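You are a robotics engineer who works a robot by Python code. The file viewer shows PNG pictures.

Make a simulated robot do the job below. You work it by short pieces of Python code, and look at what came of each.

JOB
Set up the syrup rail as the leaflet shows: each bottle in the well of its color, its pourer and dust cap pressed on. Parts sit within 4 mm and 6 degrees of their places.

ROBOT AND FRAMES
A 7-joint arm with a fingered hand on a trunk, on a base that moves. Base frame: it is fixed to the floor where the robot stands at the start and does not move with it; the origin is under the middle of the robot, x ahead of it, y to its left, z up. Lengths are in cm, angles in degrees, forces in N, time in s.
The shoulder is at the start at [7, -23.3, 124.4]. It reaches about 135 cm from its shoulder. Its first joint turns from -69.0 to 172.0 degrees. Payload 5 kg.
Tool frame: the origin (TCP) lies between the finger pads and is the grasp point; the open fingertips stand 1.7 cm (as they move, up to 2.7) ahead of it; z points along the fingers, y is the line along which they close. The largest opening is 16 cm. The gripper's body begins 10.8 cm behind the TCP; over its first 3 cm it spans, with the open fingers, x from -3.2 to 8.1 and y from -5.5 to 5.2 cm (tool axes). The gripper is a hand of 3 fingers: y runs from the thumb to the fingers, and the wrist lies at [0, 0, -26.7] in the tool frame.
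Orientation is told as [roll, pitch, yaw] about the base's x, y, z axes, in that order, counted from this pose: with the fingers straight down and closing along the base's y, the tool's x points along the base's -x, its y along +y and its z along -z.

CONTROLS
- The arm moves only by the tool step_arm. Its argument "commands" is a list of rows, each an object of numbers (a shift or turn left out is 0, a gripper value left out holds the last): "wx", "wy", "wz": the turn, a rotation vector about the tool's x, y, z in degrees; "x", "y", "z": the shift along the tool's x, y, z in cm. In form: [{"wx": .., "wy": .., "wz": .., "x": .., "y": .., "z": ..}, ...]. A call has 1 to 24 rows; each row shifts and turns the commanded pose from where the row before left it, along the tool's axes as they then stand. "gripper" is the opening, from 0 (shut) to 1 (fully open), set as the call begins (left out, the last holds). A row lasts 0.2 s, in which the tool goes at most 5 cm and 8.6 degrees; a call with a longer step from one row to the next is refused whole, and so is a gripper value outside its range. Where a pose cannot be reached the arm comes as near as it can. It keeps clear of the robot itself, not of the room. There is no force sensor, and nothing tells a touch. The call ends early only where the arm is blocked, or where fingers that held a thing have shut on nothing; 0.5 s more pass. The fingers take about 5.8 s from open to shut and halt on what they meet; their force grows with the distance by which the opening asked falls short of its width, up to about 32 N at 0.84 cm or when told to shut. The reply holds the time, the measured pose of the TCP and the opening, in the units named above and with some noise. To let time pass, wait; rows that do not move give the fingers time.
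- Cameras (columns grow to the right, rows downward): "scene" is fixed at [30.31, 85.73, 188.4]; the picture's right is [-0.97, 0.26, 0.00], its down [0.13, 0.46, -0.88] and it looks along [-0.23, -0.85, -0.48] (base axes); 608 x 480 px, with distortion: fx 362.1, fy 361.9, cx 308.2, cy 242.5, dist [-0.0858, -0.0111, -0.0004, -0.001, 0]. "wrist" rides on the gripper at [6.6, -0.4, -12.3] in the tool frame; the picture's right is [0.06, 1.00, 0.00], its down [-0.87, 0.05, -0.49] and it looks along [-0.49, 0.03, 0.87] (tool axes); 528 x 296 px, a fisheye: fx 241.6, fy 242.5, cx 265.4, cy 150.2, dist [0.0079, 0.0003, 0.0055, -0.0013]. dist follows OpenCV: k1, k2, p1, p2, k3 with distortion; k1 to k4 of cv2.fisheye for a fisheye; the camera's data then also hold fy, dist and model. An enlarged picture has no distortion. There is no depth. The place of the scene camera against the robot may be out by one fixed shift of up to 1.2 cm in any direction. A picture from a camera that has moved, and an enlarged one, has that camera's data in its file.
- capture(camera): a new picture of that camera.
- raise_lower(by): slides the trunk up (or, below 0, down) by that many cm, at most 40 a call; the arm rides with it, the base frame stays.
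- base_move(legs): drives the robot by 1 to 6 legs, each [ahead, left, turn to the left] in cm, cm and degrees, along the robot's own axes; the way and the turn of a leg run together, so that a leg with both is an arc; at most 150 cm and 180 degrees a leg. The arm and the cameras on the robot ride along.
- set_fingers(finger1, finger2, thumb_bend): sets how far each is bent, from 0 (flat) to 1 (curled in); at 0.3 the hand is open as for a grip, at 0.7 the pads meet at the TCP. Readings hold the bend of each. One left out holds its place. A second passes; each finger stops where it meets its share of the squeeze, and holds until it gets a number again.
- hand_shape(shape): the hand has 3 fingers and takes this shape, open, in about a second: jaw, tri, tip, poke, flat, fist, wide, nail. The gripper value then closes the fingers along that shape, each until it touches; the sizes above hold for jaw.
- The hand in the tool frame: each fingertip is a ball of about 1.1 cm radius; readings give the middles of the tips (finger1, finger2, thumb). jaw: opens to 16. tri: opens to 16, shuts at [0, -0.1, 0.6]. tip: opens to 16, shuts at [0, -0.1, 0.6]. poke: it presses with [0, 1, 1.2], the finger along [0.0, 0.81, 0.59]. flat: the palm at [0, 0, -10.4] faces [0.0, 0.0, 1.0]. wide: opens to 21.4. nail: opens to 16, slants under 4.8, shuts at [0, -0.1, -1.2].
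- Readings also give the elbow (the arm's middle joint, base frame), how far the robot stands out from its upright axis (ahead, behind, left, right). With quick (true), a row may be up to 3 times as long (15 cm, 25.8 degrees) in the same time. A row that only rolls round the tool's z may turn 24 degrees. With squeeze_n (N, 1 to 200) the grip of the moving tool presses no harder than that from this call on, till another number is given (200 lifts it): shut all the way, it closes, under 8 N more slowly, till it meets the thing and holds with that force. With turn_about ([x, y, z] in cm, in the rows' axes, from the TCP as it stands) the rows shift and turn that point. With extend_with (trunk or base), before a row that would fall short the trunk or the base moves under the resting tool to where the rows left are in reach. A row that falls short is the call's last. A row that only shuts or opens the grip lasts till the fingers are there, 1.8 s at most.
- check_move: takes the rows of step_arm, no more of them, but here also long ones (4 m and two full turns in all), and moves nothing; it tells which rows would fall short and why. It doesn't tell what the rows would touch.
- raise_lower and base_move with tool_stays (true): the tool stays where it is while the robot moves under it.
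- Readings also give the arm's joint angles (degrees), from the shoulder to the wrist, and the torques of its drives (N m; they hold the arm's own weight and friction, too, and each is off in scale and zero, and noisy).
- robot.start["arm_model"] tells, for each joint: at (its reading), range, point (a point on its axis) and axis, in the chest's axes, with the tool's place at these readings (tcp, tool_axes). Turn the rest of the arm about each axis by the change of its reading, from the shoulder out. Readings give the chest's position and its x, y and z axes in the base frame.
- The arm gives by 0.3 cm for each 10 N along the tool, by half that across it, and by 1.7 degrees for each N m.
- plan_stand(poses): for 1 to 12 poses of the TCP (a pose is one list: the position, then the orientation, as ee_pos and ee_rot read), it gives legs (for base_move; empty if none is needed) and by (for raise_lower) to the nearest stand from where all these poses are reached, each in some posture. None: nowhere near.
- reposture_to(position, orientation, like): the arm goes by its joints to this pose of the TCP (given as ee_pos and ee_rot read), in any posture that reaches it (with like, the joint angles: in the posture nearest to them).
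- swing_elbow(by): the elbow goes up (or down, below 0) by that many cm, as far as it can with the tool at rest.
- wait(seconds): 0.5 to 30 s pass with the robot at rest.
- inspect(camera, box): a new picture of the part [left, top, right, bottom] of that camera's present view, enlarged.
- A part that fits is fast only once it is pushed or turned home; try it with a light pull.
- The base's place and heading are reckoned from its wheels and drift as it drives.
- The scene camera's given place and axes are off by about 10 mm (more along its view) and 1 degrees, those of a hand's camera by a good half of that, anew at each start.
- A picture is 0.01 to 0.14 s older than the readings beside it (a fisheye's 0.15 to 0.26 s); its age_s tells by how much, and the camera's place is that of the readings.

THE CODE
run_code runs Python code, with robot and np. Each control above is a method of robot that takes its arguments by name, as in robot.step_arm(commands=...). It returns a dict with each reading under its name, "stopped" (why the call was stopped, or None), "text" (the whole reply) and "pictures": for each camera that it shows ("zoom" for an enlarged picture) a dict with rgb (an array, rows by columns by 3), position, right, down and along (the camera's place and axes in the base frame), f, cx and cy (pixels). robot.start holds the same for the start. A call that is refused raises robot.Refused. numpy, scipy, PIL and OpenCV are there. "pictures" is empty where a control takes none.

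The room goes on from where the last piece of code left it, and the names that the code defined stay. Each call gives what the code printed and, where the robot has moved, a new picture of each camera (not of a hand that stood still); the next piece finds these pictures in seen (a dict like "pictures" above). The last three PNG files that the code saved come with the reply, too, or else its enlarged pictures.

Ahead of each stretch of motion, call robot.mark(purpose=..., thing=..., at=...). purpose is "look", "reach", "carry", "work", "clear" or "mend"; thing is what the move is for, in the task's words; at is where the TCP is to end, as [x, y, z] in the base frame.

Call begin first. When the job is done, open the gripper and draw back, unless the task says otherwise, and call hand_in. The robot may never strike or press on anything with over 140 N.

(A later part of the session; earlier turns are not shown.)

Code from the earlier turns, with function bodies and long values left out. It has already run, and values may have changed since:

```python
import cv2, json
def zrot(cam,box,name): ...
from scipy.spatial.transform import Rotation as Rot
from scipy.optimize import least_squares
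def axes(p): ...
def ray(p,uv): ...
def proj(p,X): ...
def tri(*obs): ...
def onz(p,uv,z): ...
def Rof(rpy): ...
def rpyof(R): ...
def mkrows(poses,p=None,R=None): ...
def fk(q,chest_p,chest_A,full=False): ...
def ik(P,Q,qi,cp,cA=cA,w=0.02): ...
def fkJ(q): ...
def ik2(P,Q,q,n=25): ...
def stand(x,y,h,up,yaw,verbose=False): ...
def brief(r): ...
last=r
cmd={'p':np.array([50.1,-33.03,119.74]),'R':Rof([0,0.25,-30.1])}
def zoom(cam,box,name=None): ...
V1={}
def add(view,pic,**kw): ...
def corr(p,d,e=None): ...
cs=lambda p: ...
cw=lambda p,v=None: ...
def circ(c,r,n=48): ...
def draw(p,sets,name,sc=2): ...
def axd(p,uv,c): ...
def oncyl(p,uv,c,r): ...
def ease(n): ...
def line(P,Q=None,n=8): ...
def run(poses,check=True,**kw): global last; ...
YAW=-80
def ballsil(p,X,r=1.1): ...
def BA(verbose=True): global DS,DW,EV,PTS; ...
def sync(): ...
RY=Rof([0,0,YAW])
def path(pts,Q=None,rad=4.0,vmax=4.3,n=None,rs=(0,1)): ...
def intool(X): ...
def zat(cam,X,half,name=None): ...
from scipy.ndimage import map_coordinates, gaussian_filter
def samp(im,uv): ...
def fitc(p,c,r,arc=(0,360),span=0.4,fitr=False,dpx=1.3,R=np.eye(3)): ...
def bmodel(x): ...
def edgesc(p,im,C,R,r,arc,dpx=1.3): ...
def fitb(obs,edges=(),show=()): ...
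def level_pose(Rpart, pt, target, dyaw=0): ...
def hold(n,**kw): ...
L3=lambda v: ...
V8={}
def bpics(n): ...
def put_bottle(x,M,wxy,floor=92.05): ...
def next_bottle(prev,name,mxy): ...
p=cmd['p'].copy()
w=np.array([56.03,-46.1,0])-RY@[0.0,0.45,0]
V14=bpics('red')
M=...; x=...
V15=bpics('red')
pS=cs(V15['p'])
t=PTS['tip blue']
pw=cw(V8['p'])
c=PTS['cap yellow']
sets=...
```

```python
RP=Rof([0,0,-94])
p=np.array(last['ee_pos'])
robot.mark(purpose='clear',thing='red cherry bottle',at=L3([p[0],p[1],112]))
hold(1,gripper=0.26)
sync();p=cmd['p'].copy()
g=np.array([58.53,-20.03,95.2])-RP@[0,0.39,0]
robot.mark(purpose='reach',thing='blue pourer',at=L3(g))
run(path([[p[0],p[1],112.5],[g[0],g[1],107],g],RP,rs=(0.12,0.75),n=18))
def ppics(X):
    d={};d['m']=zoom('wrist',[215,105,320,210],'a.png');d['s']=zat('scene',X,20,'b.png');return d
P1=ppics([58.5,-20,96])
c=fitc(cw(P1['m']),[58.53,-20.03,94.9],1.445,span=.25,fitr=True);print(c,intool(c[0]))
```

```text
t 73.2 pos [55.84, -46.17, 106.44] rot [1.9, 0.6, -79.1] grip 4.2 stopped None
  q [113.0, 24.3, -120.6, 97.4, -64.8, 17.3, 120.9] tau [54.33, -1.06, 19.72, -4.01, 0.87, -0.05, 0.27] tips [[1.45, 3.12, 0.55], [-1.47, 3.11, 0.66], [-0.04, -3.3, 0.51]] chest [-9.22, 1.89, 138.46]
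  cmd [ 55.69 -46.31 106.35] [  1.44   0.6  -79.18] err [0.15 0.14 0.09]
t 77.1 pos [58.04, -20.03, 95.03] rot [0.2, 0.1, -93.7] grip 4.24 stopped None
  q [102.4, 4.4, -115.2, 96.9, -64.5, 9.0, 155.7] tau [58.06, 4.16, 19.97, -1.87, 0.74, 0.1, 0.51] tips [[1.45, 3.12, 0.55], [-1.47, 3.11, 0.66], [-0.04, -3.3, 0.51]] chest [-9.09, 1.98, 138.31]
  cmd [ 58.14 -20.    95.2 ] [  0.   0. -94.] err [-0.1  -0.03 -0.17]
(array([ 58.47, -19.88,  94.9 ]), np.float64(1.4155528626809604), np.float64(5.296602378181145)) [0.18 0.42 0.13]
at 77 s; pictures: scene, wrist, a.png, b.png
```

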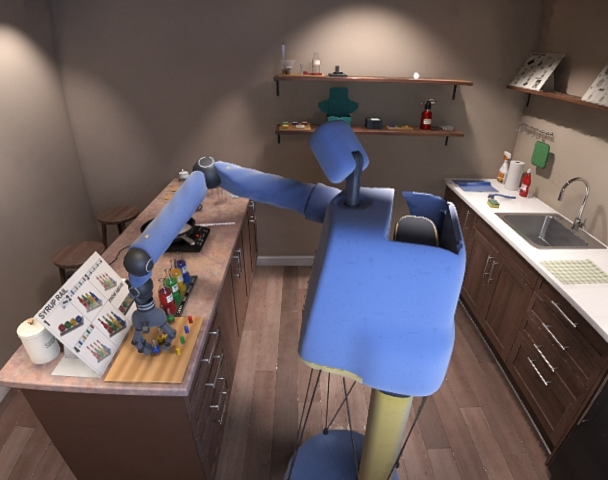

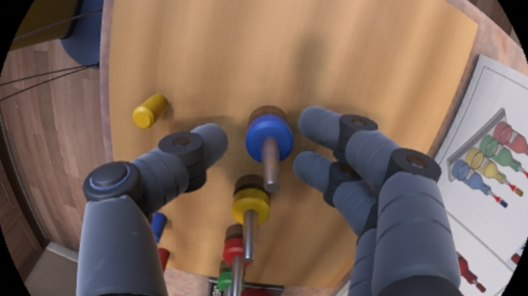

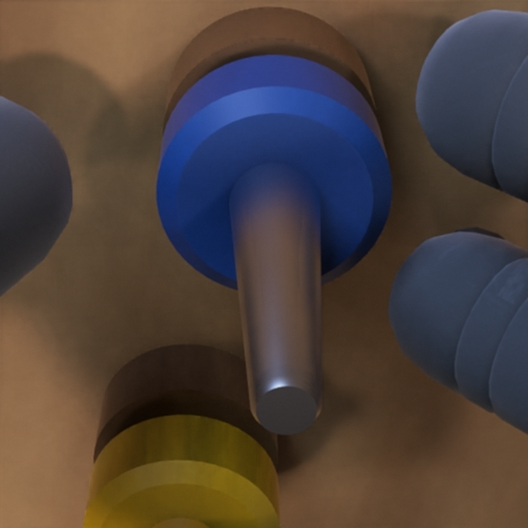

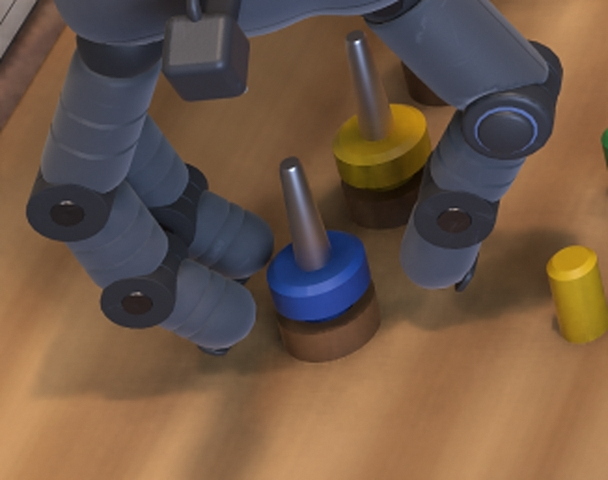

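```python
pw=cw(P1['m']);pS=cs(P1['s'])
print(tri((pw,(287,410)),(pS,(289,164))))
for z in (94.8,95.0,95.1,95.3):
    c=fitc(pw,onz(pw,(274,194),z),1.22,span=.08,fitr=True,arc=(-30,200));print(z,c,onz(pw,(287,410),z+4.0))
c=onz(pw,(287,410),99.1);print(intool(c))
def pmodel(t,R=np.eye(3)): return [t+circ([0,0,-h],r)@R.T for h,r in ((0,.27),(4.0,1.25),(4.2,1.45),(5.2,1.45))]
draw(pw,pmodel(c),'a.png')
T=[np.array(last['ee_pos'])+Rof(last['ee_rot'])@t for t in last['fingertips']]
draw(pS,pmodel(c)+[ballsil(pS,X,1.0) for X in T],'b.png')
```

```text
(array([ 58.45, -19.63,  99.34]), array([0.03, 0.03]))
94.8 (array([ 58.48, -20.04,  94.8 ]), np.float64(1.1992312548845439), np.float64(4.264381180025591)) [ 58.49 -20.03  98.8 ]
95.0 (array([ 58.47, -19.93,  95.  ]), np.float64(1.1797350256015644), np.float64(4.264114660514496)) [ 58.48 -19.88  99.  ]
95.1 (array([ 58.47, -19.88,  95.1 ]), np.float64(1.1705703113224881), np.float64(4.2643461097880895)) [ 58.48 -19.8   99.1 ]
95.3 (array([ 58.46, -19.66,  95.3 ]), np.float64(1.3699631834151176), np.float64(5.821731623636467)) [ 58.47 -19.64  99.3 ]
[ 0.27  0.43 -4.07]
at 77 s; pictures: a.png, b.png
```

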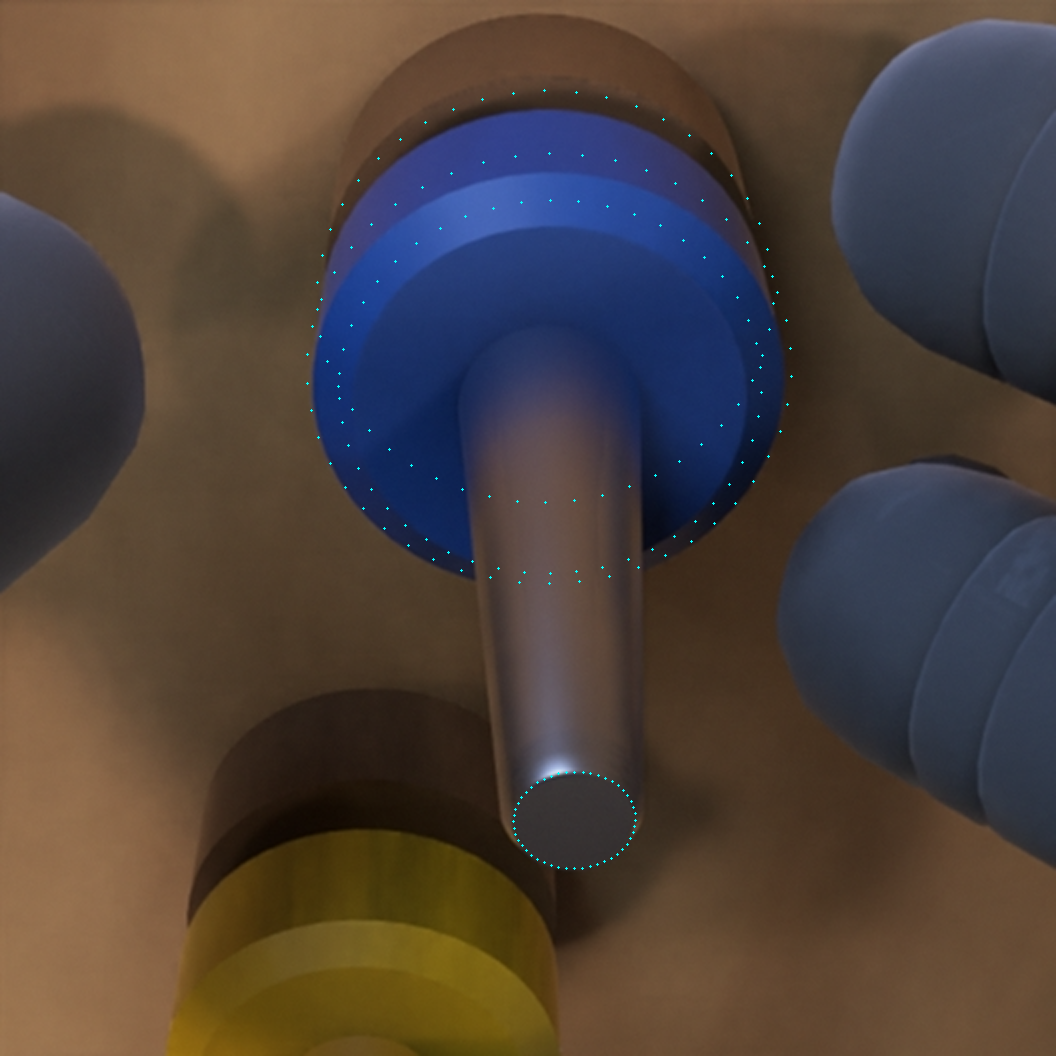

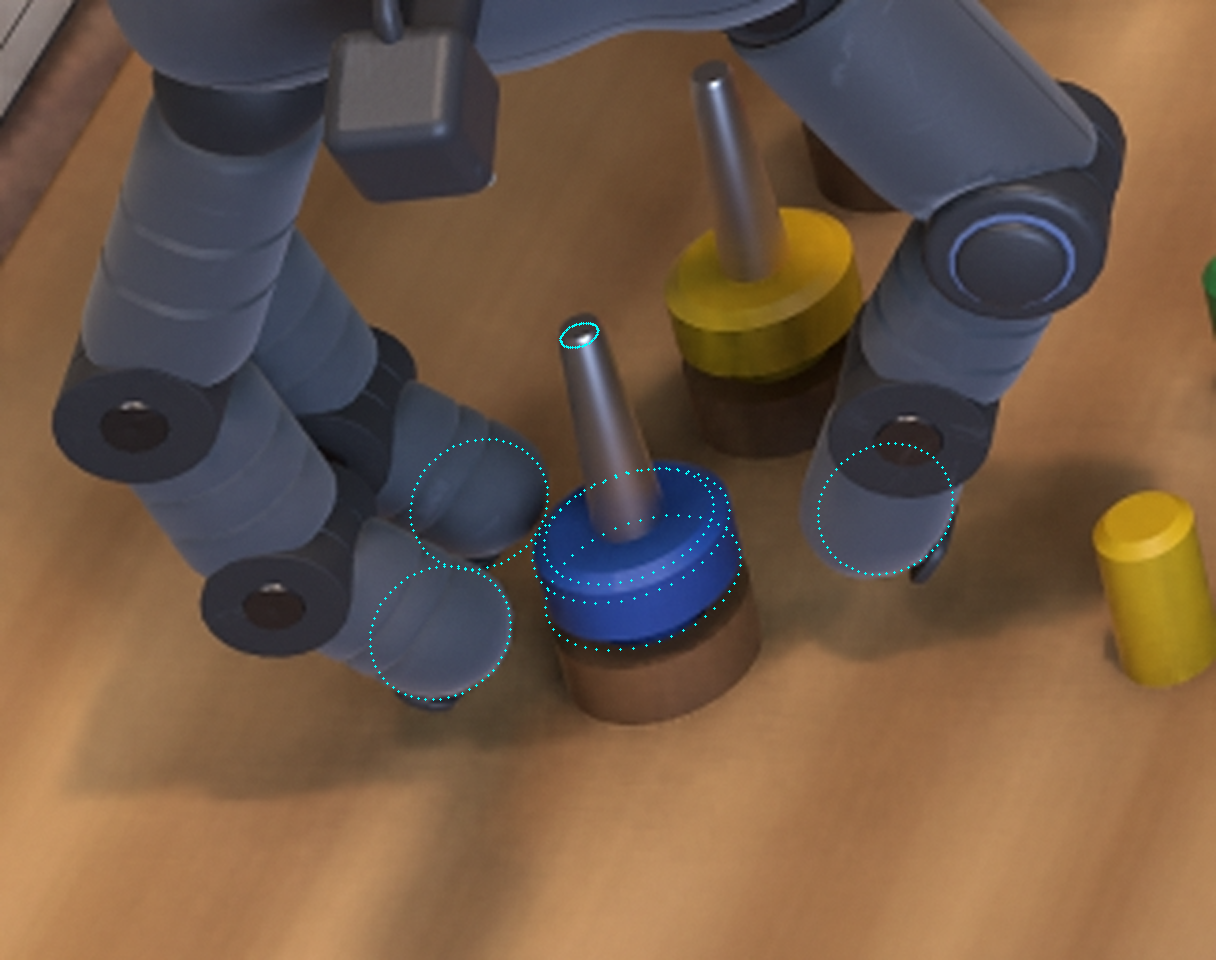

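```python
hold(1,gripper=0,squeeze_n=20)
P2=ppics([58.5,-20,96])
```

```text
t 79.0 pos [58.03, -20.04, 95.08] rot [0.3, 0.1, -93.7] grip 2.06 stopped None
  q [102.4, 4.5, -115.1, 97.0, -64.5, 9.0, 155.7] tau [55.02, 4.03, 20.36, -3.44, 0.83, -0.18, 0.41] tips [[1.53, 2.12, 0.64], [-1.53, 1.99, 0.62], [-0.06, -1.91, 0.43]] chest [-9.09, 2.0, 138.31]
  cmd [ 58.14 -20.    95.2 ] [  0.   0. -94.] err [-0.11 -0.04 -0.12]
at 79 s; pictures: scene, wrist, a.png, b.png
```

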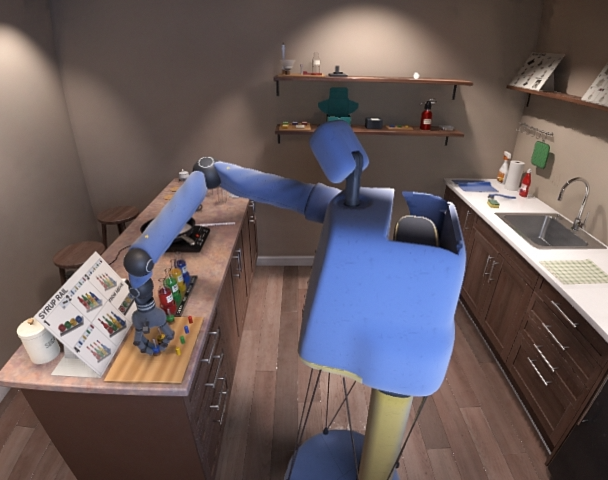

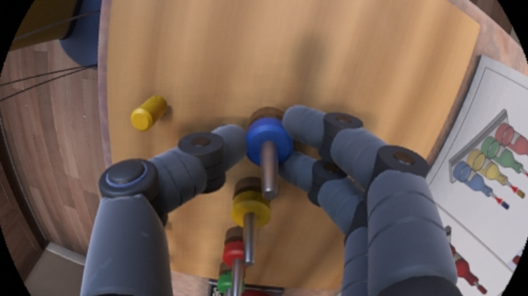

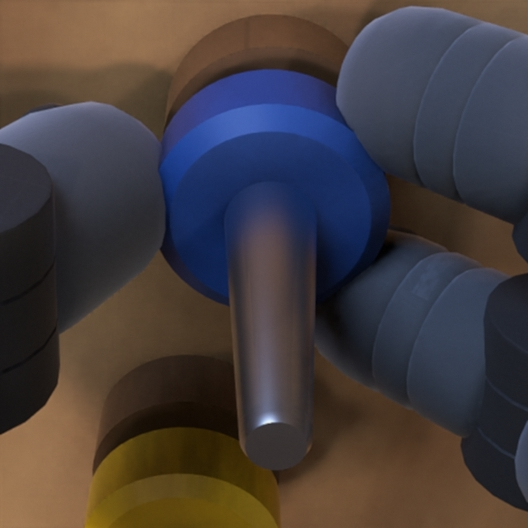

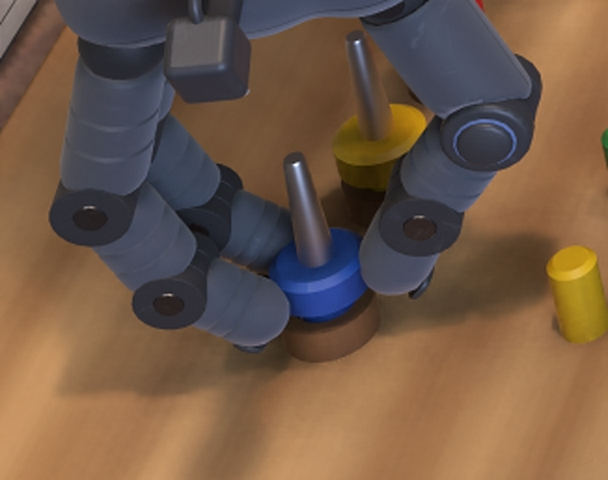

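```python
MO=dict(blue=np.array([50.88,-67.7,107.15]),yellow=np.array([52.57,-60.45,107.15]),green=np.array([54.28,-53.15,107.15]),red=np.array([56.1,-46.0,107.15]))
def carry_pourer(n):
    sync();p=cmd['p'].copy();w=MO[n]-RP@[0,0.39,0]
    robot.mark(purpose='carry',thing=n+' pourer',at=L3([w[0],w[1],108.4]))
    run(path([[p[0],p[1],110 if p[1]>-28 else 113],[w[0],w[1],115],[w[0],w[1],112]],RP,rad=7))
def hpics(n,z=109):
    d={};d['m']=zoom('wrist',[205,85,330,210],'a.png');d['s']=zat('scene',[MO[n][0],MO[n][1],z],18,'b.png');d['r']=last;return d
carry_pourer('blue');P3=hpics('blue')
```

```text
t 83.6 pos [50.45, -67.76, 112.0] rot [0.3, 0.1, -93.7] grip 2.02 stopped None
  q [117.8, 34.5, -126.2, 87.0, -71.3, 23.2, 112.9] tau [57.73, -7.13, 20.07, -5.28, 0.89, -0.08, 0.54] tips [[1.53, 2.12, 0.64], [-1.55, 1.84, 0.6], [-0.06, -1.91, 0.43]] chest [-9.36, 1.61, 138.23]
  cmd [ 50.49 -67.67 112.  ] [  0.   0. -94.] err [-0.04 -0.09  0.  ]
at 84 s; pictures: scene, wrist, a.png, b.png
```

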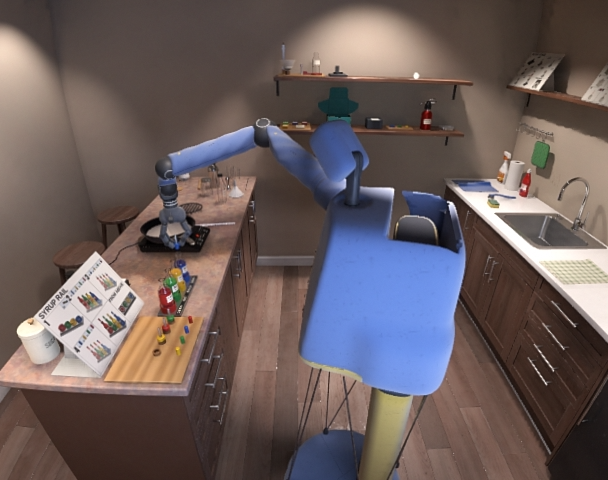

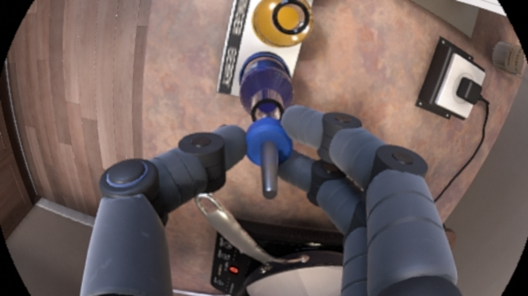

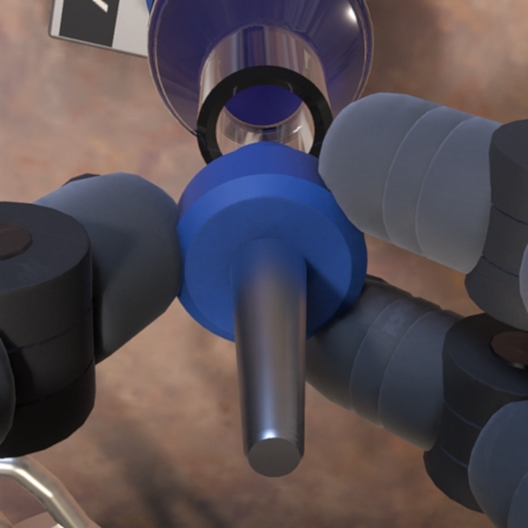

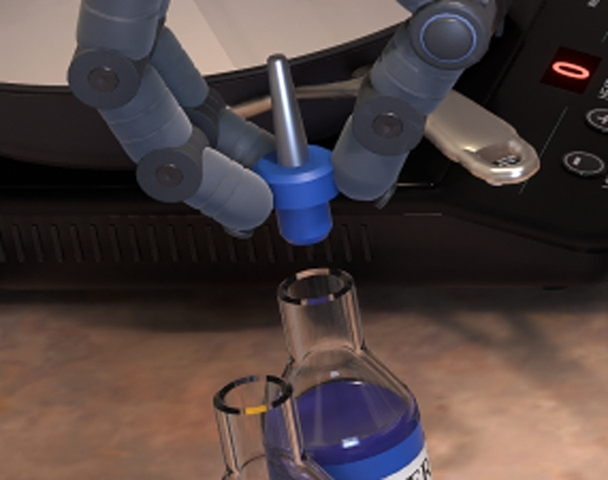

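```python
def edgepts(p,C,R,r,arc,win=5,n=40):
    im=gaussian_filter(p['rgb'].astype(float),(1.,1.,0));a=np.radians(np.linspace(*arc,n))
    uv=proj(p,C+r*np.c_[np.cos(a),np.sin(a),0*a]@R.T);t=np.gradient(uv,axis=0);N=np.c_[t[:,1],-t[:,0]];N/=np.linalg.norm(N,axis=1)[:,None]
    ds=np.arange(-win,win+.01,.25)
    g=np.nan_to_num(np.array([np.linalg.norm(samp(im,uv+(d+.8)*N)-samp(im,uv+(d-.8)*N),axis=1) for d in ds]))
    k=g.argmax(0);ok=(k>0)&(k<len(ds)-1)
    return (uv+ds[k][:,None]*N)[ok]
def rays_(p,uv):
    d=np.c_[(uv[:,0]-p['cx'])/p['f'],(uv[:,1]-p['cy'])/p['f'],np.ones(len(uv))]@axes(p);return d
def radres(p,uv,C,nrm,r):
    d=rays_(p,uv);o=p['position'];X=o+d*(((C-o)@nrm)/(d@nrm))[:,None];return np.linalg.norm(X-C,axis=1)-r
def Rt(x): return Rot.from_rotvec([x[3],x[4],0],degrees=True).as_matrix()
# dims from the upright pourer
pw=cw(P1['m']);t0=onz(pw,(287,410),99.1)
PD=[[0,.27,(0,360)],[4.0,1.17,(-30,200)],[4.25,1.42,(-50,220)],[5.2,1.42,(35,140)]]
E=[edgepts(pw,t0+[0,-.04*(h>0),-h],np.eye(3),r,a,6) for h,r,a in PD]
def f(x): return np.concatenate([radres(pw,E[0],np.array([x[0],x[1],99.1]),np.array([0,0,1.]),x[2]),radres(pw,E[1],np.array([x[0],x[1],99.1-x[3]]),np.array([0,0,1.]),x[4]),radres(pw,E[2],np.array([x[0],x[1],99.1-x[5]]),np.array([0,0,1.]),x[6]),radres(pw,E[3],np.array([x[0],x[1],99.1-x[7]]),np.array([0,0,1.]),x[6])])
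s=least_squares(f,[t0[0],t0[1],.27,4,1.17,4.25,1.42,5.2],loss='soft_l1',f_scale=.01);print(s.x.round(3),np.abs(s.fun).mean(),[len(e) for e in E]);print(list(s.x))
```

```text
[ 58.47 -19.8    0.28   3.86   1.16   4.06   1.4    5.03] 0.0053504130002045795 [39, 40, 39, 40]
[np.float64(58.46626302538632), np.float64(-19.80081563245194), np.float64(0.2753355308044262), np.float64(3.8576068560256336), np.float64(1.1553259262737976), np.float64(4.058175151010153), np.float64(1.3995370795023236), np.float64(5.027932793614905)]
at 84 s; pictures: none, as the robot has not moved
```

```python
PD=[[0,.275,(0,360)],[3.88,1.155,(-30,200)],[4.08,1.40,(75,160)],[4.08,1.40,(195,235)],[4.08,1.40,(-50,10)],[5.05,1.40,(65,135)]]
def fitpart(pw,tipuv,dims,z0,extra=(),show=None,tilt0=(0,0)):
    x=np.r_[onz(pw,tipuv,z0),tilt0]
    for win in (10,5,3):
        E=[edgepts(pw,x[:3]-Rt(x)[:,2]*h,Rt(x),r,a,win if r>.4 else min(win,4)) for h,r,a in dims]
        def f(x):
            n=Rt(x)[:,2];rr=[radres(pw,e,x[:3]-n*h,n,r)/0.015 for e,(h,r,a) in zip(E,dims)]
            for p,h,uv,sg in extra:
                o,d=ray(p,uv);rr.append(np.cross(x[:3]-n*h-o,d)/sg)
            return np.concatenate(rr)
        s=least_squares(f,x,loss='soft_l1');x=s.x
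    print('top',x[:3],'tool',intool(x[:3]),'tilt',x[3:],'res',np.abs(s.fun).mean().round(2),[len(e) for e in E])
    return x
def fitmouth(pw,m,arc=(20,190)):
    c=fitc(pw,m,1.285,arc=arc,span=.25)[0]
    E=edgepts(pw,c,np.eye(3),1.285,arc,3)
    s=least_squares(lambda x:radres(pw,E,np.r_[x,m[2]],np.array([0,0,1.]),1.285),c[:2],loss='soft_l1',f_scale=.01)
    return np.r_[s.x,m[2]]
def pdraw(x): return [x[:3]+circ([0,0,-h],r)@Rt(x).T for h,r in ((0,.275),(3.88,1.155),(4.08,1.4),(5.05,1.4),(6.9,.75))]
pw,pS=cw(P3['m']),cs(P3['s'])
x=fitpart(pw,(273,457),PD,116.05);m=fitmouth(pw,MO['blue']);print('mouth',m,'stem end',x[:3]-Rt(x)[:,2]*6.9)
ms=fitc(pS,m,1.285,span=.4)[0];print('scene mouth',ms,[axd(pS,uv,ms) for uv in ((277,58),(307,234))])
draw(pw,pdraw(x)+[circ(m,1.285)],'a.png');draw(pS,pdraw(x)+[circ(m,1.285)],'b.png')
q=zat('wrist',MO['yellow'],30,'c.png');my=fitmouth(cw(q),MO['yellow'],(0,360));print('yellow mouth',my,fitc(cw(q),my,0.92,span=.02,fitr=True),fitc(cw(q),my,1.285,span=.02,fitr=True))
```

```text
top [ 50.86 -67.65 116.45] tool [ 0.14  0.43 -4.44] tilt [ 0.81 -0.4 ] res 0.37 [37, 39, 38, 35, 36, 29]
mouth [ 50.95 -67.62 107.15] stem end [ 50.91 -67.56 109.55]
scene mouth [ 50.88 -67.66 107.15] [(0.13, 116.21), (0.05, 109.25)]
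yellow mouth [ 52.59 -60.4  107.15] (array([ 52.6 , -60.4 , 107.15]), np.float64(0.9190297294735946), np.float64(10.665365378097237)) (array([ 52.59, -60.4 , 107.15]), np.float64(1.2858481912989128), np.float64(10.666719751000908))
at 84 s; pictures: a.png, b.png, c.png
```

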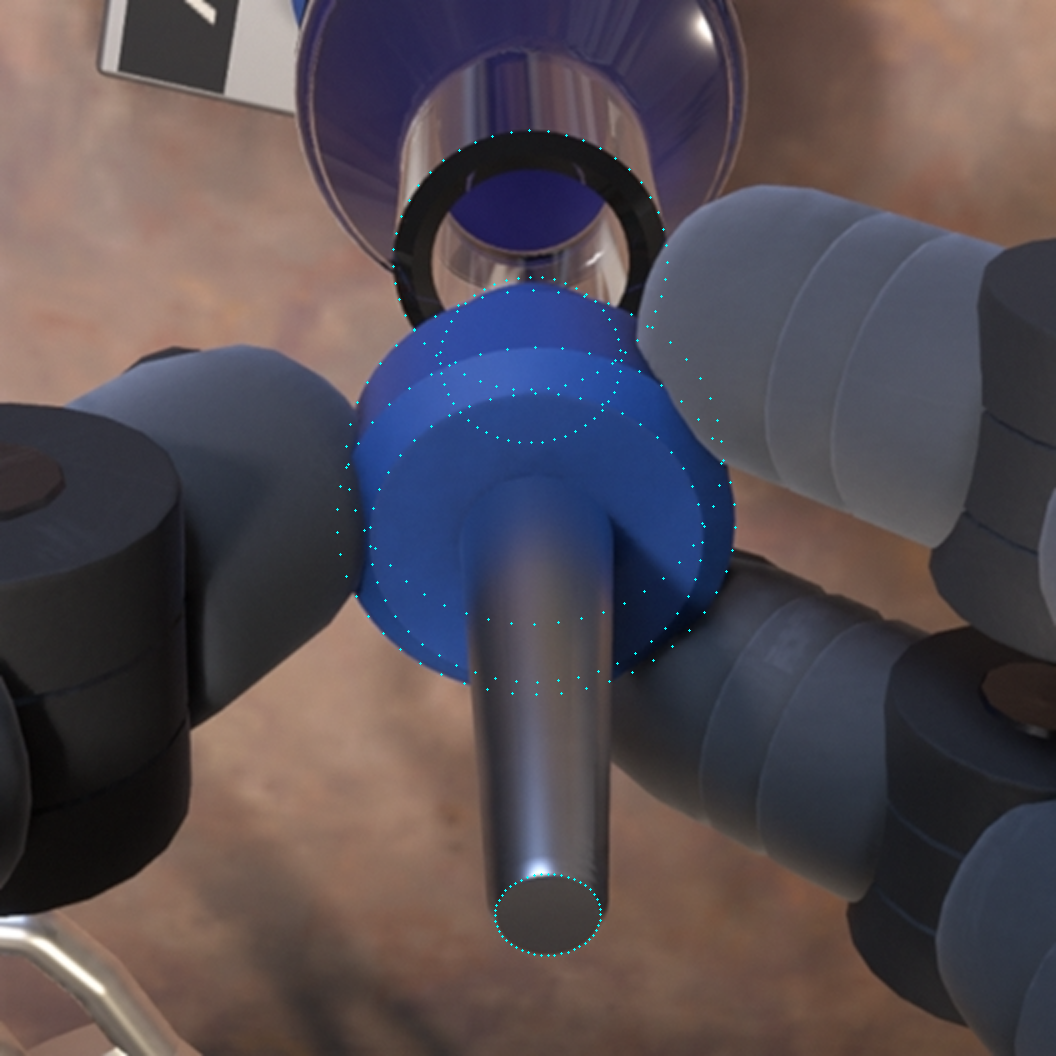

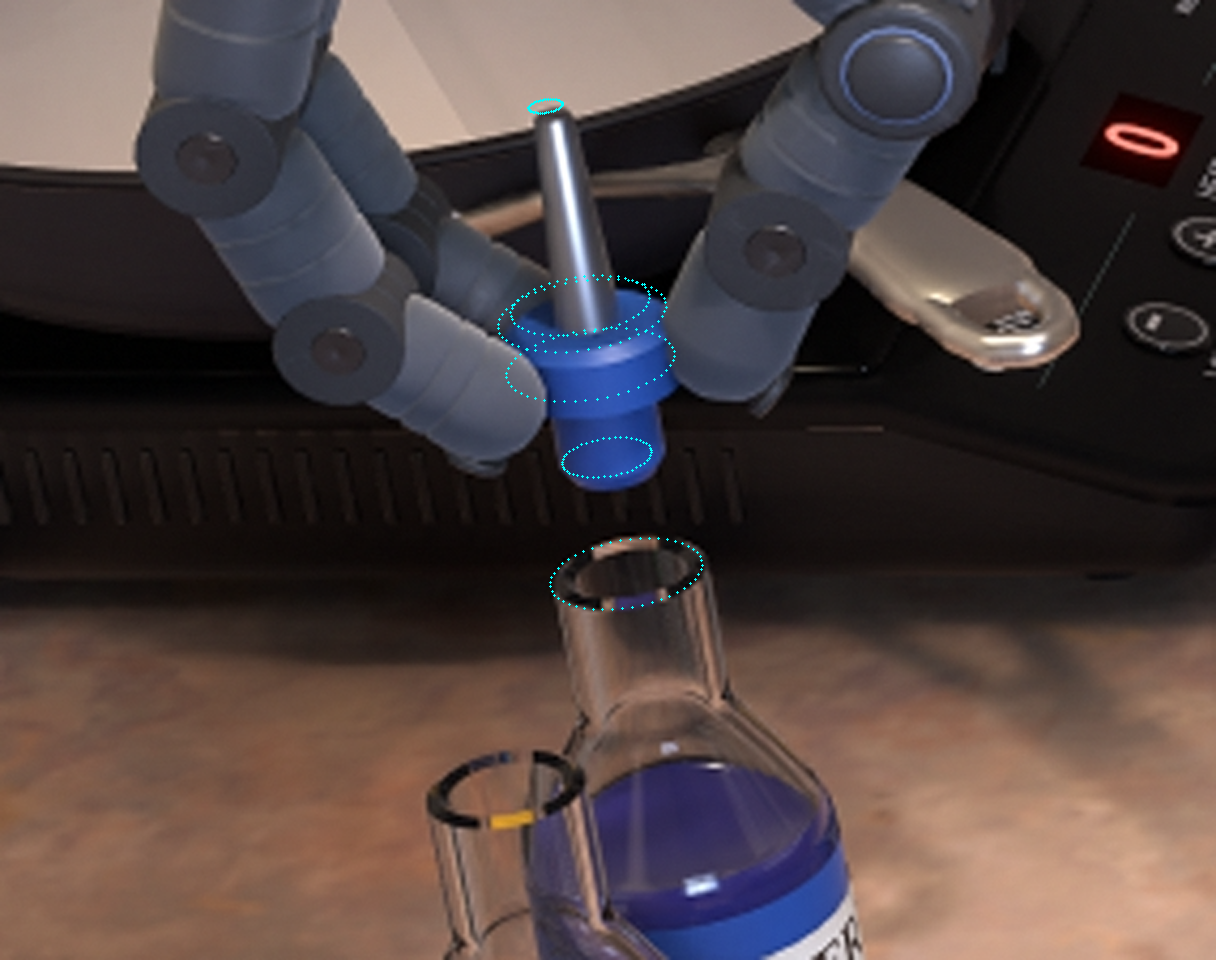

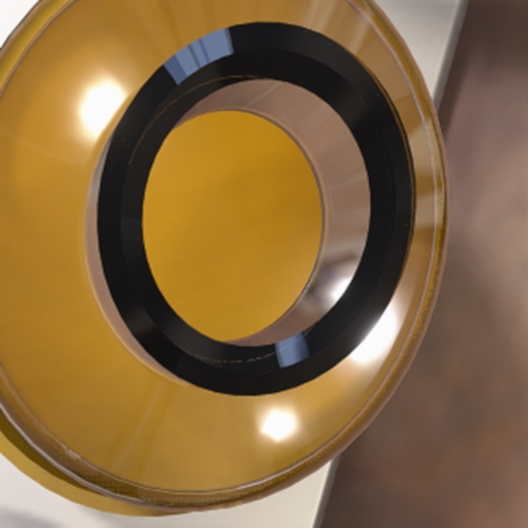

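```python
MO['yellow']=my;MO['blue']=m
def force(base):
    q=np.array(last['joint angles']);J=fkJ(q)[2][2,:4]/100
    return round(float(-(np.array(last['joint torques'])-base['joint torques'])[:4]@J/(J@J)),1)
sync();g=cmd['p']+[0.04,0.02,0];g[2]=108.1
run(line(g,n=7));print('force',force(P3['r']))
P4=hpics('blue')
```

```text
t 85.3 pos [50.62, -67.72, 108.21] rot [0.3, 0.1, -93.7] grip 2.02 stopped None
  q [114.9, 34.8, -125.9, 87.0, -69.7, 20.9, 113.5] tau [51.11, -3.94, 18.81, -5.32, 0.72, -0.12, 0.36] tips [[1.53, 2.12, 0.64], [-1.55, 1.84, 0.6], [-0.06, -1.91, 0.43]] chest [-9.4, 1.66, 138.24]
  cmd [ 50.49 -67.74 108.1 ] [  0.   0. -94.] err [0.13 0.02 0.11]
force 7.1
at 85 s; pictures: scene, wrist, a.png, b.png
```

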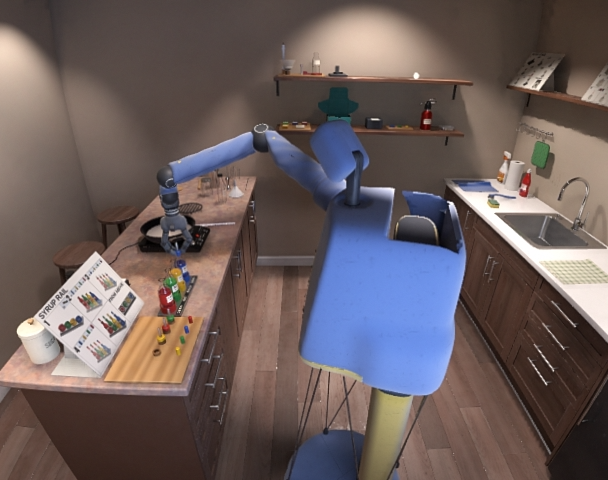

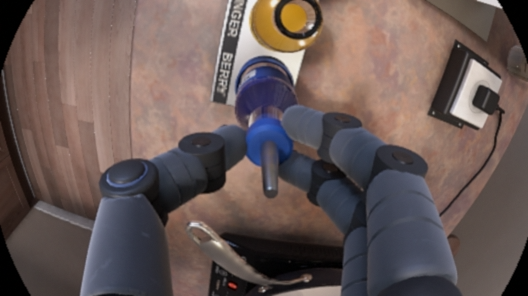

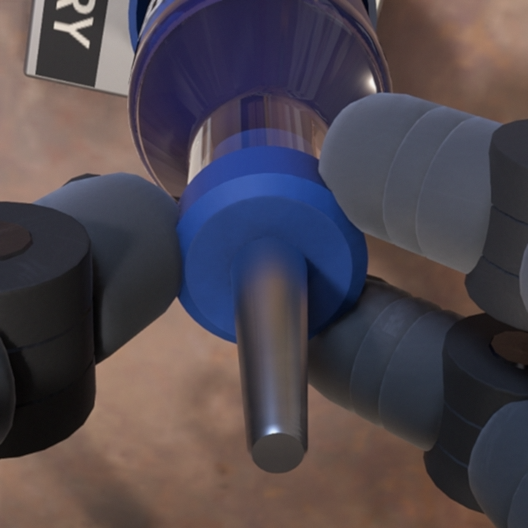

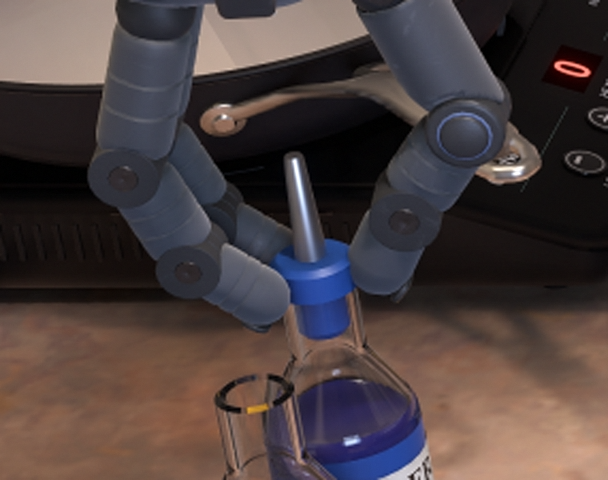

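```python
robot.mark(purpose='work',thing='blue pourer',at=L3([cmd['p'][0],cmd['p'][1],107.5]))
run(line(cmd['p']+[0,0,-0.6],n=3));print('force',force(P3['r']))
P5=hpics('blue')
print([axd(cs(P5['s']),uv,ms) for uv in ((293,156),)])
```

```text
t 86.2 pos [50.63, -67.68, 108.16] rot [0.5, 0.1, -93.8] grip 2.06 stopped None
  q [115.0, 34.6, -126.6, 86.9, -68.9, 21.1, 113.7] tau [42.34, -5.56, 13.65, -3.0, 1.39, -0.38, 0.27] tips [[1.53, 2.12, 0.64], [-1.55, 1.84, 0.6], [-0.06, -1.91, 0.43]] chest [-9.56, 1.88, 138.3]
  cmd [ 50.49 -67.74 107.5 ] [  0.   0. -94.] err [0.14 0.06 0.66]
force 18.4
[(0.02, 112.33)]
at 86 s; pictures: scene, wrist, a.png, b.png
```

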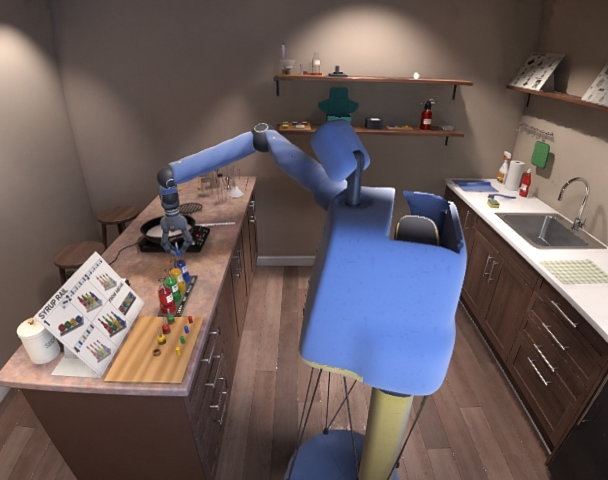

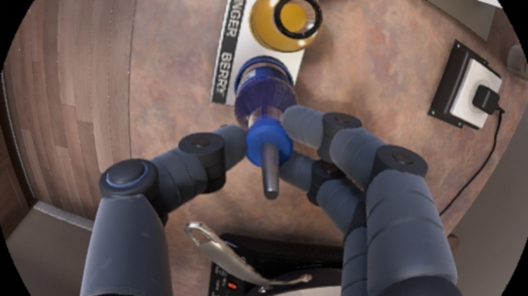

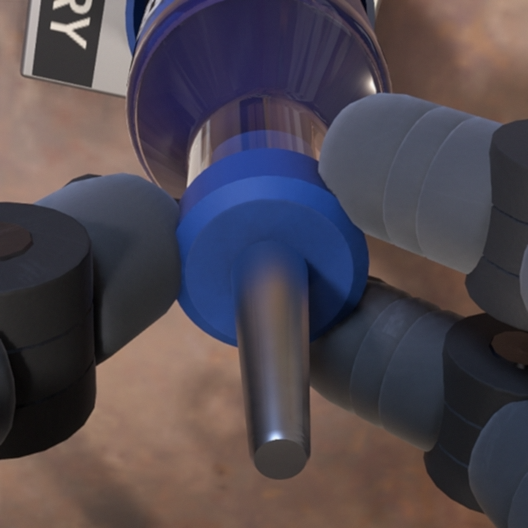

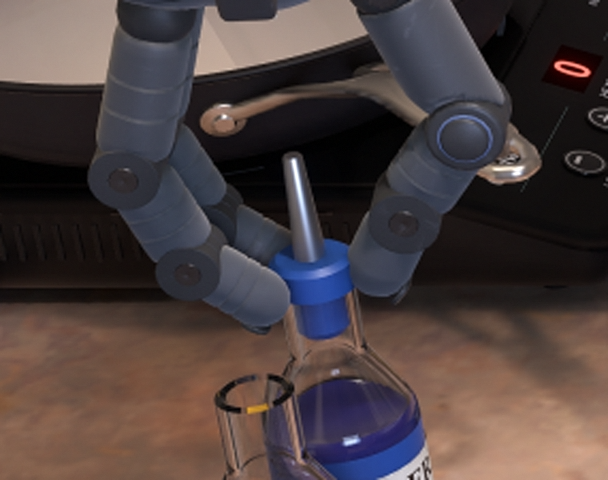

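```python
g=cmd['p'].copy();g[2]=108.7
robot.mark(purpose='work',thing='blue pourer',at=L3(g))
run(line(g,n=3));print('force',force(P3['r']))
P6=hpics('blue')
def shift(a,b,box):
    l,t,r_,bt=box;A=cv2.cvtColor(a['rgb'],cv2.COLOR_RGB2GRAY);B=cv2.cvtColor(b['rgb'],cv2.COLOR_RGB2GRAY)
    m=cv2.matchTemplate(B,A[t:bt,l:r_],cv2.TM_CCOEFF_NORMED);v,u=np.unravel_index(m.argmax(),m.shape);return int(u-l),int(v-t),round(float(m.max()),2)
print('spout',shift(P5['s'],P6['s'],(280,160,330,300)),'bottle',shift(P5['s'],P6['s'],(310,350,430,470)))
```

```text
t 87.3 pos [50.53, -67.68, 108.59] rot [0.3, 0.1, -93.8] grip 2.0 stopped None
  q [115.4, 34.7, -126.3, 87.2, -69.5, 21.2, 113.6] tau [58.98, -8.5, 20.72, -6.33, 0.68, 0.2, 0.19] tips [[1.53, 2.12, 0.64], [-1.55, 1.84, 0.6], [-0.06, -1.91, 0.43]] chest [-9.24, 1.61, 138.26]
  cmd [ 50.49 -67.74 108.7 ] [  0.   0. -94.] err [ 0.04  0.06 -0.11]
force -1.8
spout (0, -8, 0.99) bottle (0, -7, 0.97)
at 87 s; pictures: scene, wrist, a.png, b.png
```

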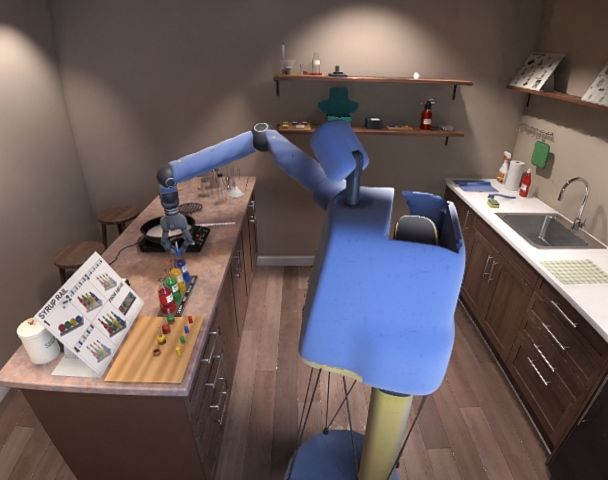

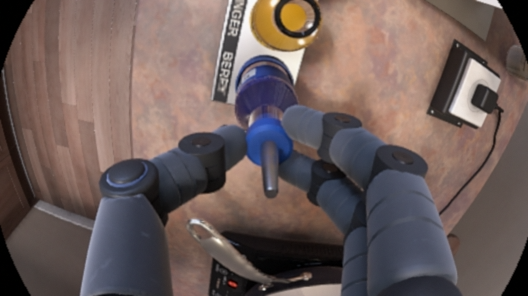

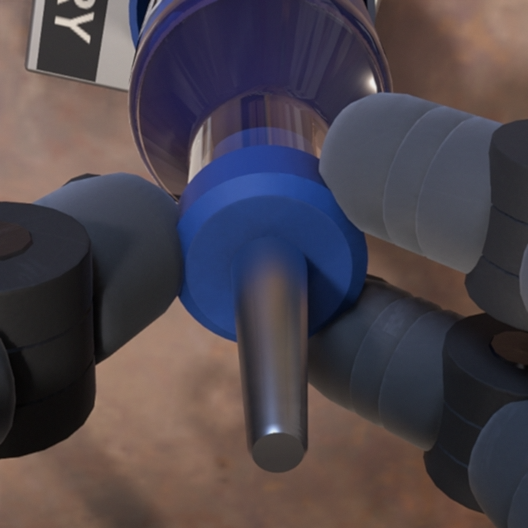

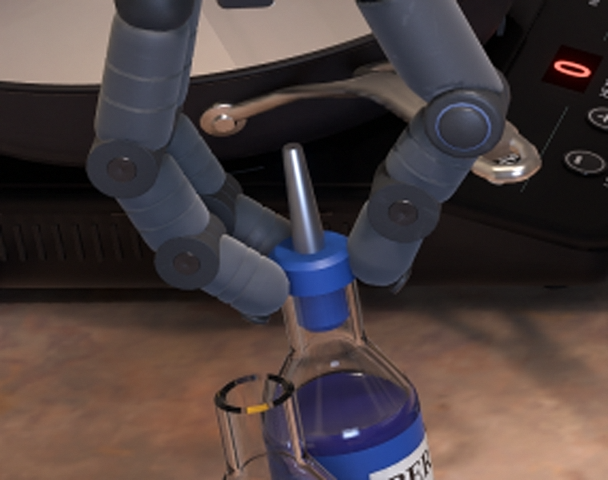

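```python
PO={n:PTS['tip '+n].copy() for n in MO}
def release(thing,z,grip):
    g=cmd['p'].copy();g[2]=z
    robot.mark(purpose='work',thing=thing,at=L3(g))
    run(line(g,n=2),check=False)
    robot.mark(purpose='clear',thing=thing,at=L3([g[0],g[1],z+8]))
    hold(1,gripper=grip)
def reach_pourer(n):
    sync();p=cmd['p'].copy()
    g=np.array([PO[n][0],PO[n][1],95.15])-RP@[0,0.39,0]
    robot.mark(purpose='reach',thing=n+' pourer',at=L3(g))
    run(path([[p[0],p[1],117],[g[0],g[1],113],g],RP,rad=5))
    d=ppics([g[0],g[1],96]);pw=cw(d['m'])
    c=fitc(pw,[PO[n][0],PO[n][1],95.03],1.40,span=.35,arc=(-50,230))[0];print('collar',c,intool(c));return d
release('blue pourer',108.15,0.26)
P7=reach_pourer('yellow')
```

```text
t 88.3 pos [50.57, -67.77, 108.29] rot [0.3, 0.1, -93.8] grip 2.0 stopped None
  q [115.1, 34.7, -126.2, 87.1, -69.3, 21.0, 113.6] tau [54.42, -5.76, 21.5, -6.51, 0.63, -0.14, 0.23] tips [[1.53, 2.12, 0.64], [-1.55, 1.84, 0.6], [-0.06, -1.91, 0.43]] chest [-9.34, 1.82, 138.24]
  cmd [ 50.49 -67.74 108.15] [  0.   0. -94.] err [ 0.08 -0.03  0.14]
t 89.4 pos [50.57, -67.66, 108.24] rot [0.3, 0.1, -93.8] grip 4.2 stopped None
  q [115.1, 34.7, -126.3, 87.2, -69.3, 21.0, 113.6] tau [55.69, -5.98, 19.43, -5.21, 0.78, 0.24, 0.32] tips [[1.5, 3.26, 0.62], [-1.51, 3.14, 0.6], [0.04, -3.24, 0.46]] chest [-9.32, 1.79, 138.23]
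  cmd [ 50.49 -67.74 108.15] [  0.   0. -94.] err [0.08 0.08 0.09]
t 94.1 pos [56.64, -25.48, 95.14] rot [0.2, 0.1, -93.8] grip 4.2 stopped None
  q [103.1, 9.3, -116.7, 99.0, -63.8, 8.6, 152.5] tau [55.91, 2.91, 21.63, -2.53, 1.02, -0.04, 0.35] tips [[1.5, 3.26, 0.62], [-1.51, 3.14, 0.6], [0.04, -3.24, 0.46]] chest [-9.09, 1.98, 138.36]
  cmd [ 56.74 -25.54  95.15] [  0.   0. -94.] err [-0.1   0.06 -0.01]
collar [ 57.21 -25.51  95.03] [0.01 0.57 0.11]
at 94 s; pictures: scene, wrist, a.png, b.png
```

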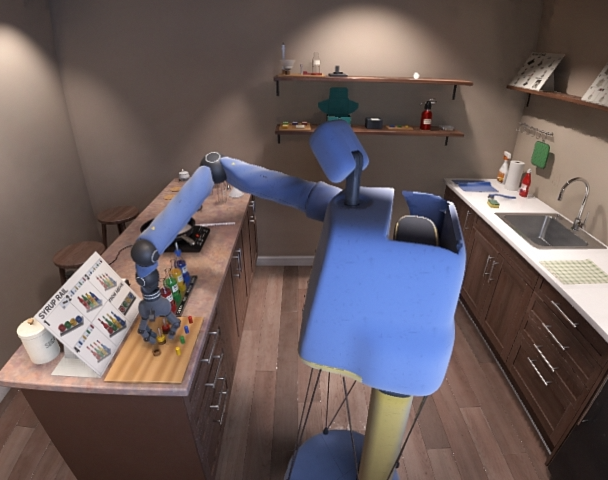

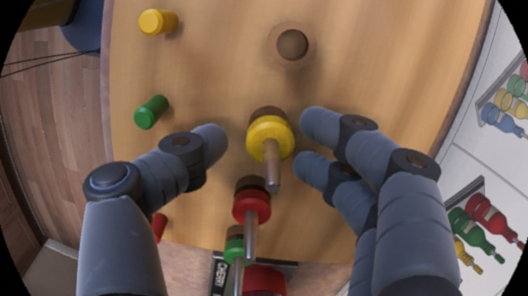

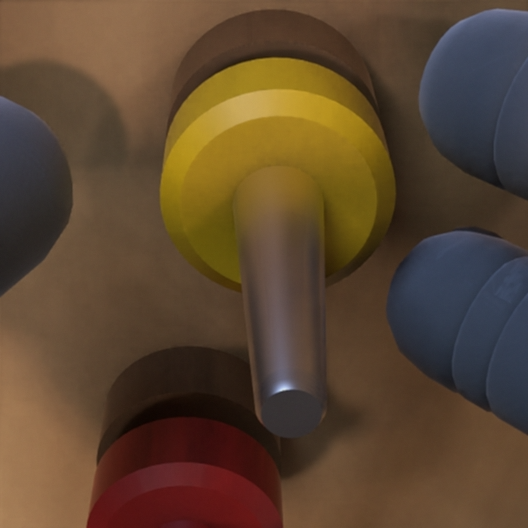

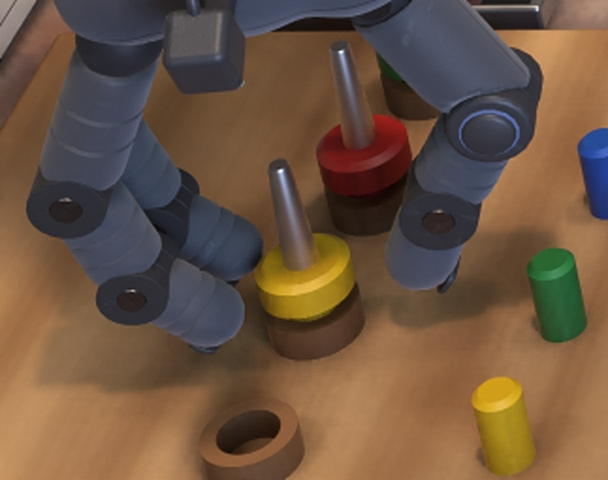

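```python
hold(1,gripper=0,squeeze_n=20);assert 1.7<last['grip_width']<2.4
carry_pourer('yellow');P8=hpics('yellow')
q=zat('wrist',MO['green'],30);MO['green']=fitmouth(cw(q),MO['green'],(0,360));print(MO)
```

```text
t 95.8 pos [56.66, -25.49, 95.16] rot [0.3, 0.1, -93.8] grip 2.09 stopped None
  q [103.1, 9.4, -116.7, 99.1, -63.7, 8.5, 152.5] tau [55.79, 0.6, 21.17, -1.62, 0.76, 0.17, 0.15] tips [[1.52, 2.03, 0.6], [-1.44, 2.01, 0.56], [0.0, -2.0, 0.46]] chest [-9.07, 1.97, 138.36]
  cmd [ 56.74 -25.54  95.15] [  0.   0. -94.] err [-0.08  0.05  0.01]
t 99.8 pos [52.13, -60.49, 112.0] rot [0.2, 0.2, -93.8] grip 2.07 stopped None
  q [117.1, 31.8, -123.2, 91.4, -71.1, 21.9, 120.4] tau [55.82, -4.51, 19.96, -6.33, 0.84, -0.15, 0.3] tips [[1.52, 2.03, 0.6], [-1.5, 1.85, 0.61], [0.0, -2.0, 0.46]] chest [-9.27, 1.88, 138.31]
  cmd [ 52.2  -60.37 112.  ] [  0.   0. -94.] err [-0.07 -0.12  0.  ]
{'blue': array([ 50.95, -67.62, 107.15]), 'yellow': array([ 52.59, -60.4 , 107.15]), 'green': array([ 54.33, -53.28, 107.15]), 'red': array([ 56.1 , -46.  , 107.15])}
at 100 s; pictures: scene, wrist, a.png, b.png
```

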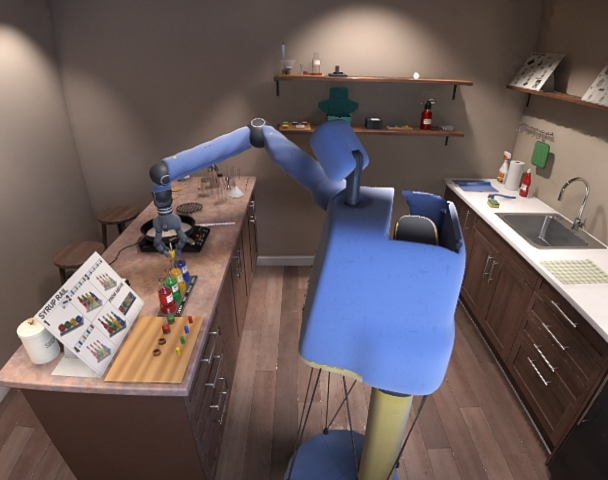

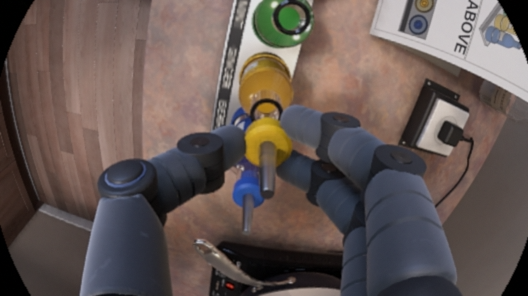

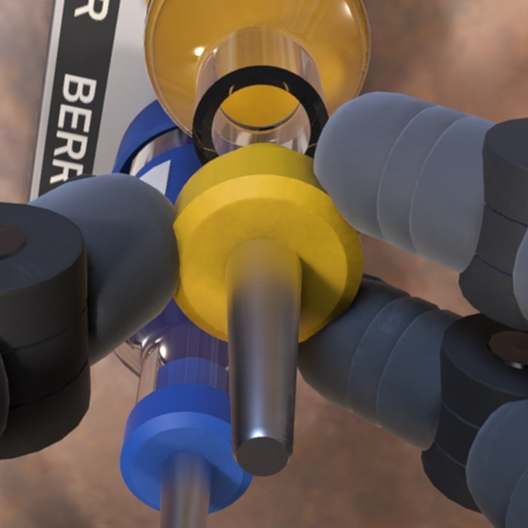

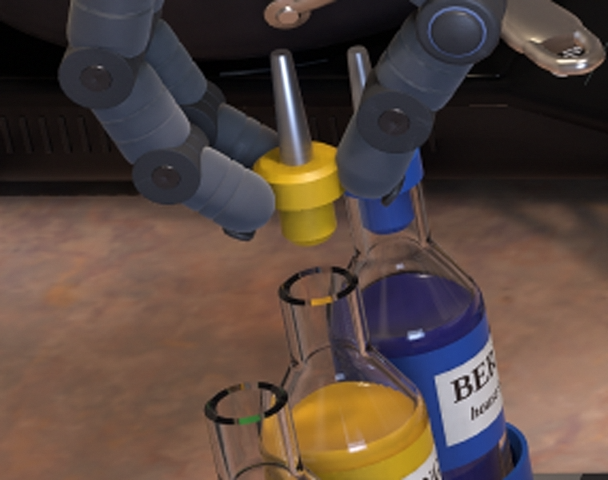

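```python
def seat_pourer(n,d,tipuv):
    pw=cw(d['m']);x=fitpart(pw,tipuv,PD,last['ee_pos'][2]+4.35);m=fitmouth(pw,MO[n]);MO[n]=m
    e=x[:3]-Rt(x)[:,2]*6.0;dxy=(m-e)[:2]+[0,0.05];print('mouth',m,'stem',e,'dxy',dxy)
    assert np.abs(dxy).max()<0.45 and np.abs(x[3:]).max()<3
    sync();p=cmd['p'].copy();zs=p[2]-(x[2]-112.65)
    pp=[(p+[dxy[0]*a,dxy[1]*a,0]+[0,0,(zs-p[2])*b+c],cmd['R']) for a,b,c in ((.4,.06,0),(.9,.2,0),(1,.4,0),(1,.6,0),(1,.77,0),(1,.9,0),(1,1,0),(1,1,-.3),(1,1,-.55),(1,1,-.7))]
    robot.mark(purpose='work',thing=n+' pourer',at=L3(pp[-1][0]))
    run(pp);print('force',force(d['r']));a=zat('scene',[m[0],m[1],109],18,'c.png')
    assert last['ee_pos'][2]<zs+0.25
    g=cmd['p'].copy();g[2]=zs+0.5
    run(line(g,n=3));b=hpics(n)
    print('spout',shift(a,b['s'],(280,160,330,300)),'bottle',shift(a,b['s'],(310,350,430,470)))
    return zs
zs=seat_pourer('yellow',P8,(264,455))
```

```text
top [ 52.41 -60.48 116.35] tool [ 0.05  0.3  -4.34] tilt [ 0.44 -1.23] res 0.41 [36, 38, 37, 36, 34, 32]
mouth [ 52.54 -60.43 107.15] stem [ 52.54 -60.43 110.35] dxy [0.   0.05]
t 102.0 pos [52.26, -60.33, 108.34] rot [0.4, 0.0, -93.7] grip 2.17 stopped None
  q [114.5, 31.7, -123.8, 91.4, -68.7, 19.7, 121.1] tau [42.09, -3.21, 12.53, -2.67, 0.94, -0.37, 0.42] tips [[1.52, 2.03, 0.6], [-1.53, 1.91, 0.49], [0.0, -1.98, 0.27]] chest [-9.45, 1.93, 138.24]
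  cmd [ 52.13 -60.44 107.6 ] [  0.   0. -94.] err [0.13 0.11 0.74]
force 17.9
t 103.1 pos [52.28, -60.46, 108.59] rot [0.3, 0.1, -93.7] grip 2.17 stopped None
  q [114.9, 31.8, -123.6, 91.6, -69.3, 20.0, 121.1] tau [58.26, -4.16, 20.63, -4.96, 0.78, 0.06, 0.4] tips [[1.52, 2.03, 0.6], [-1.55, 1.86, 0.59], [0.0, -1.98, 0.27]] chest [-9.2, 1.64, 138.33]
  cmd [ 52.13 -60.44 108.8 ] [  0.   0. -94.] err [ 0.15 -0.02 -0.21]
spout (0, -7, 0.99) bottle (-3, -7, 0.99)
at 103 s; pictures: scene, wrist, c.png, a.png, b.png
```

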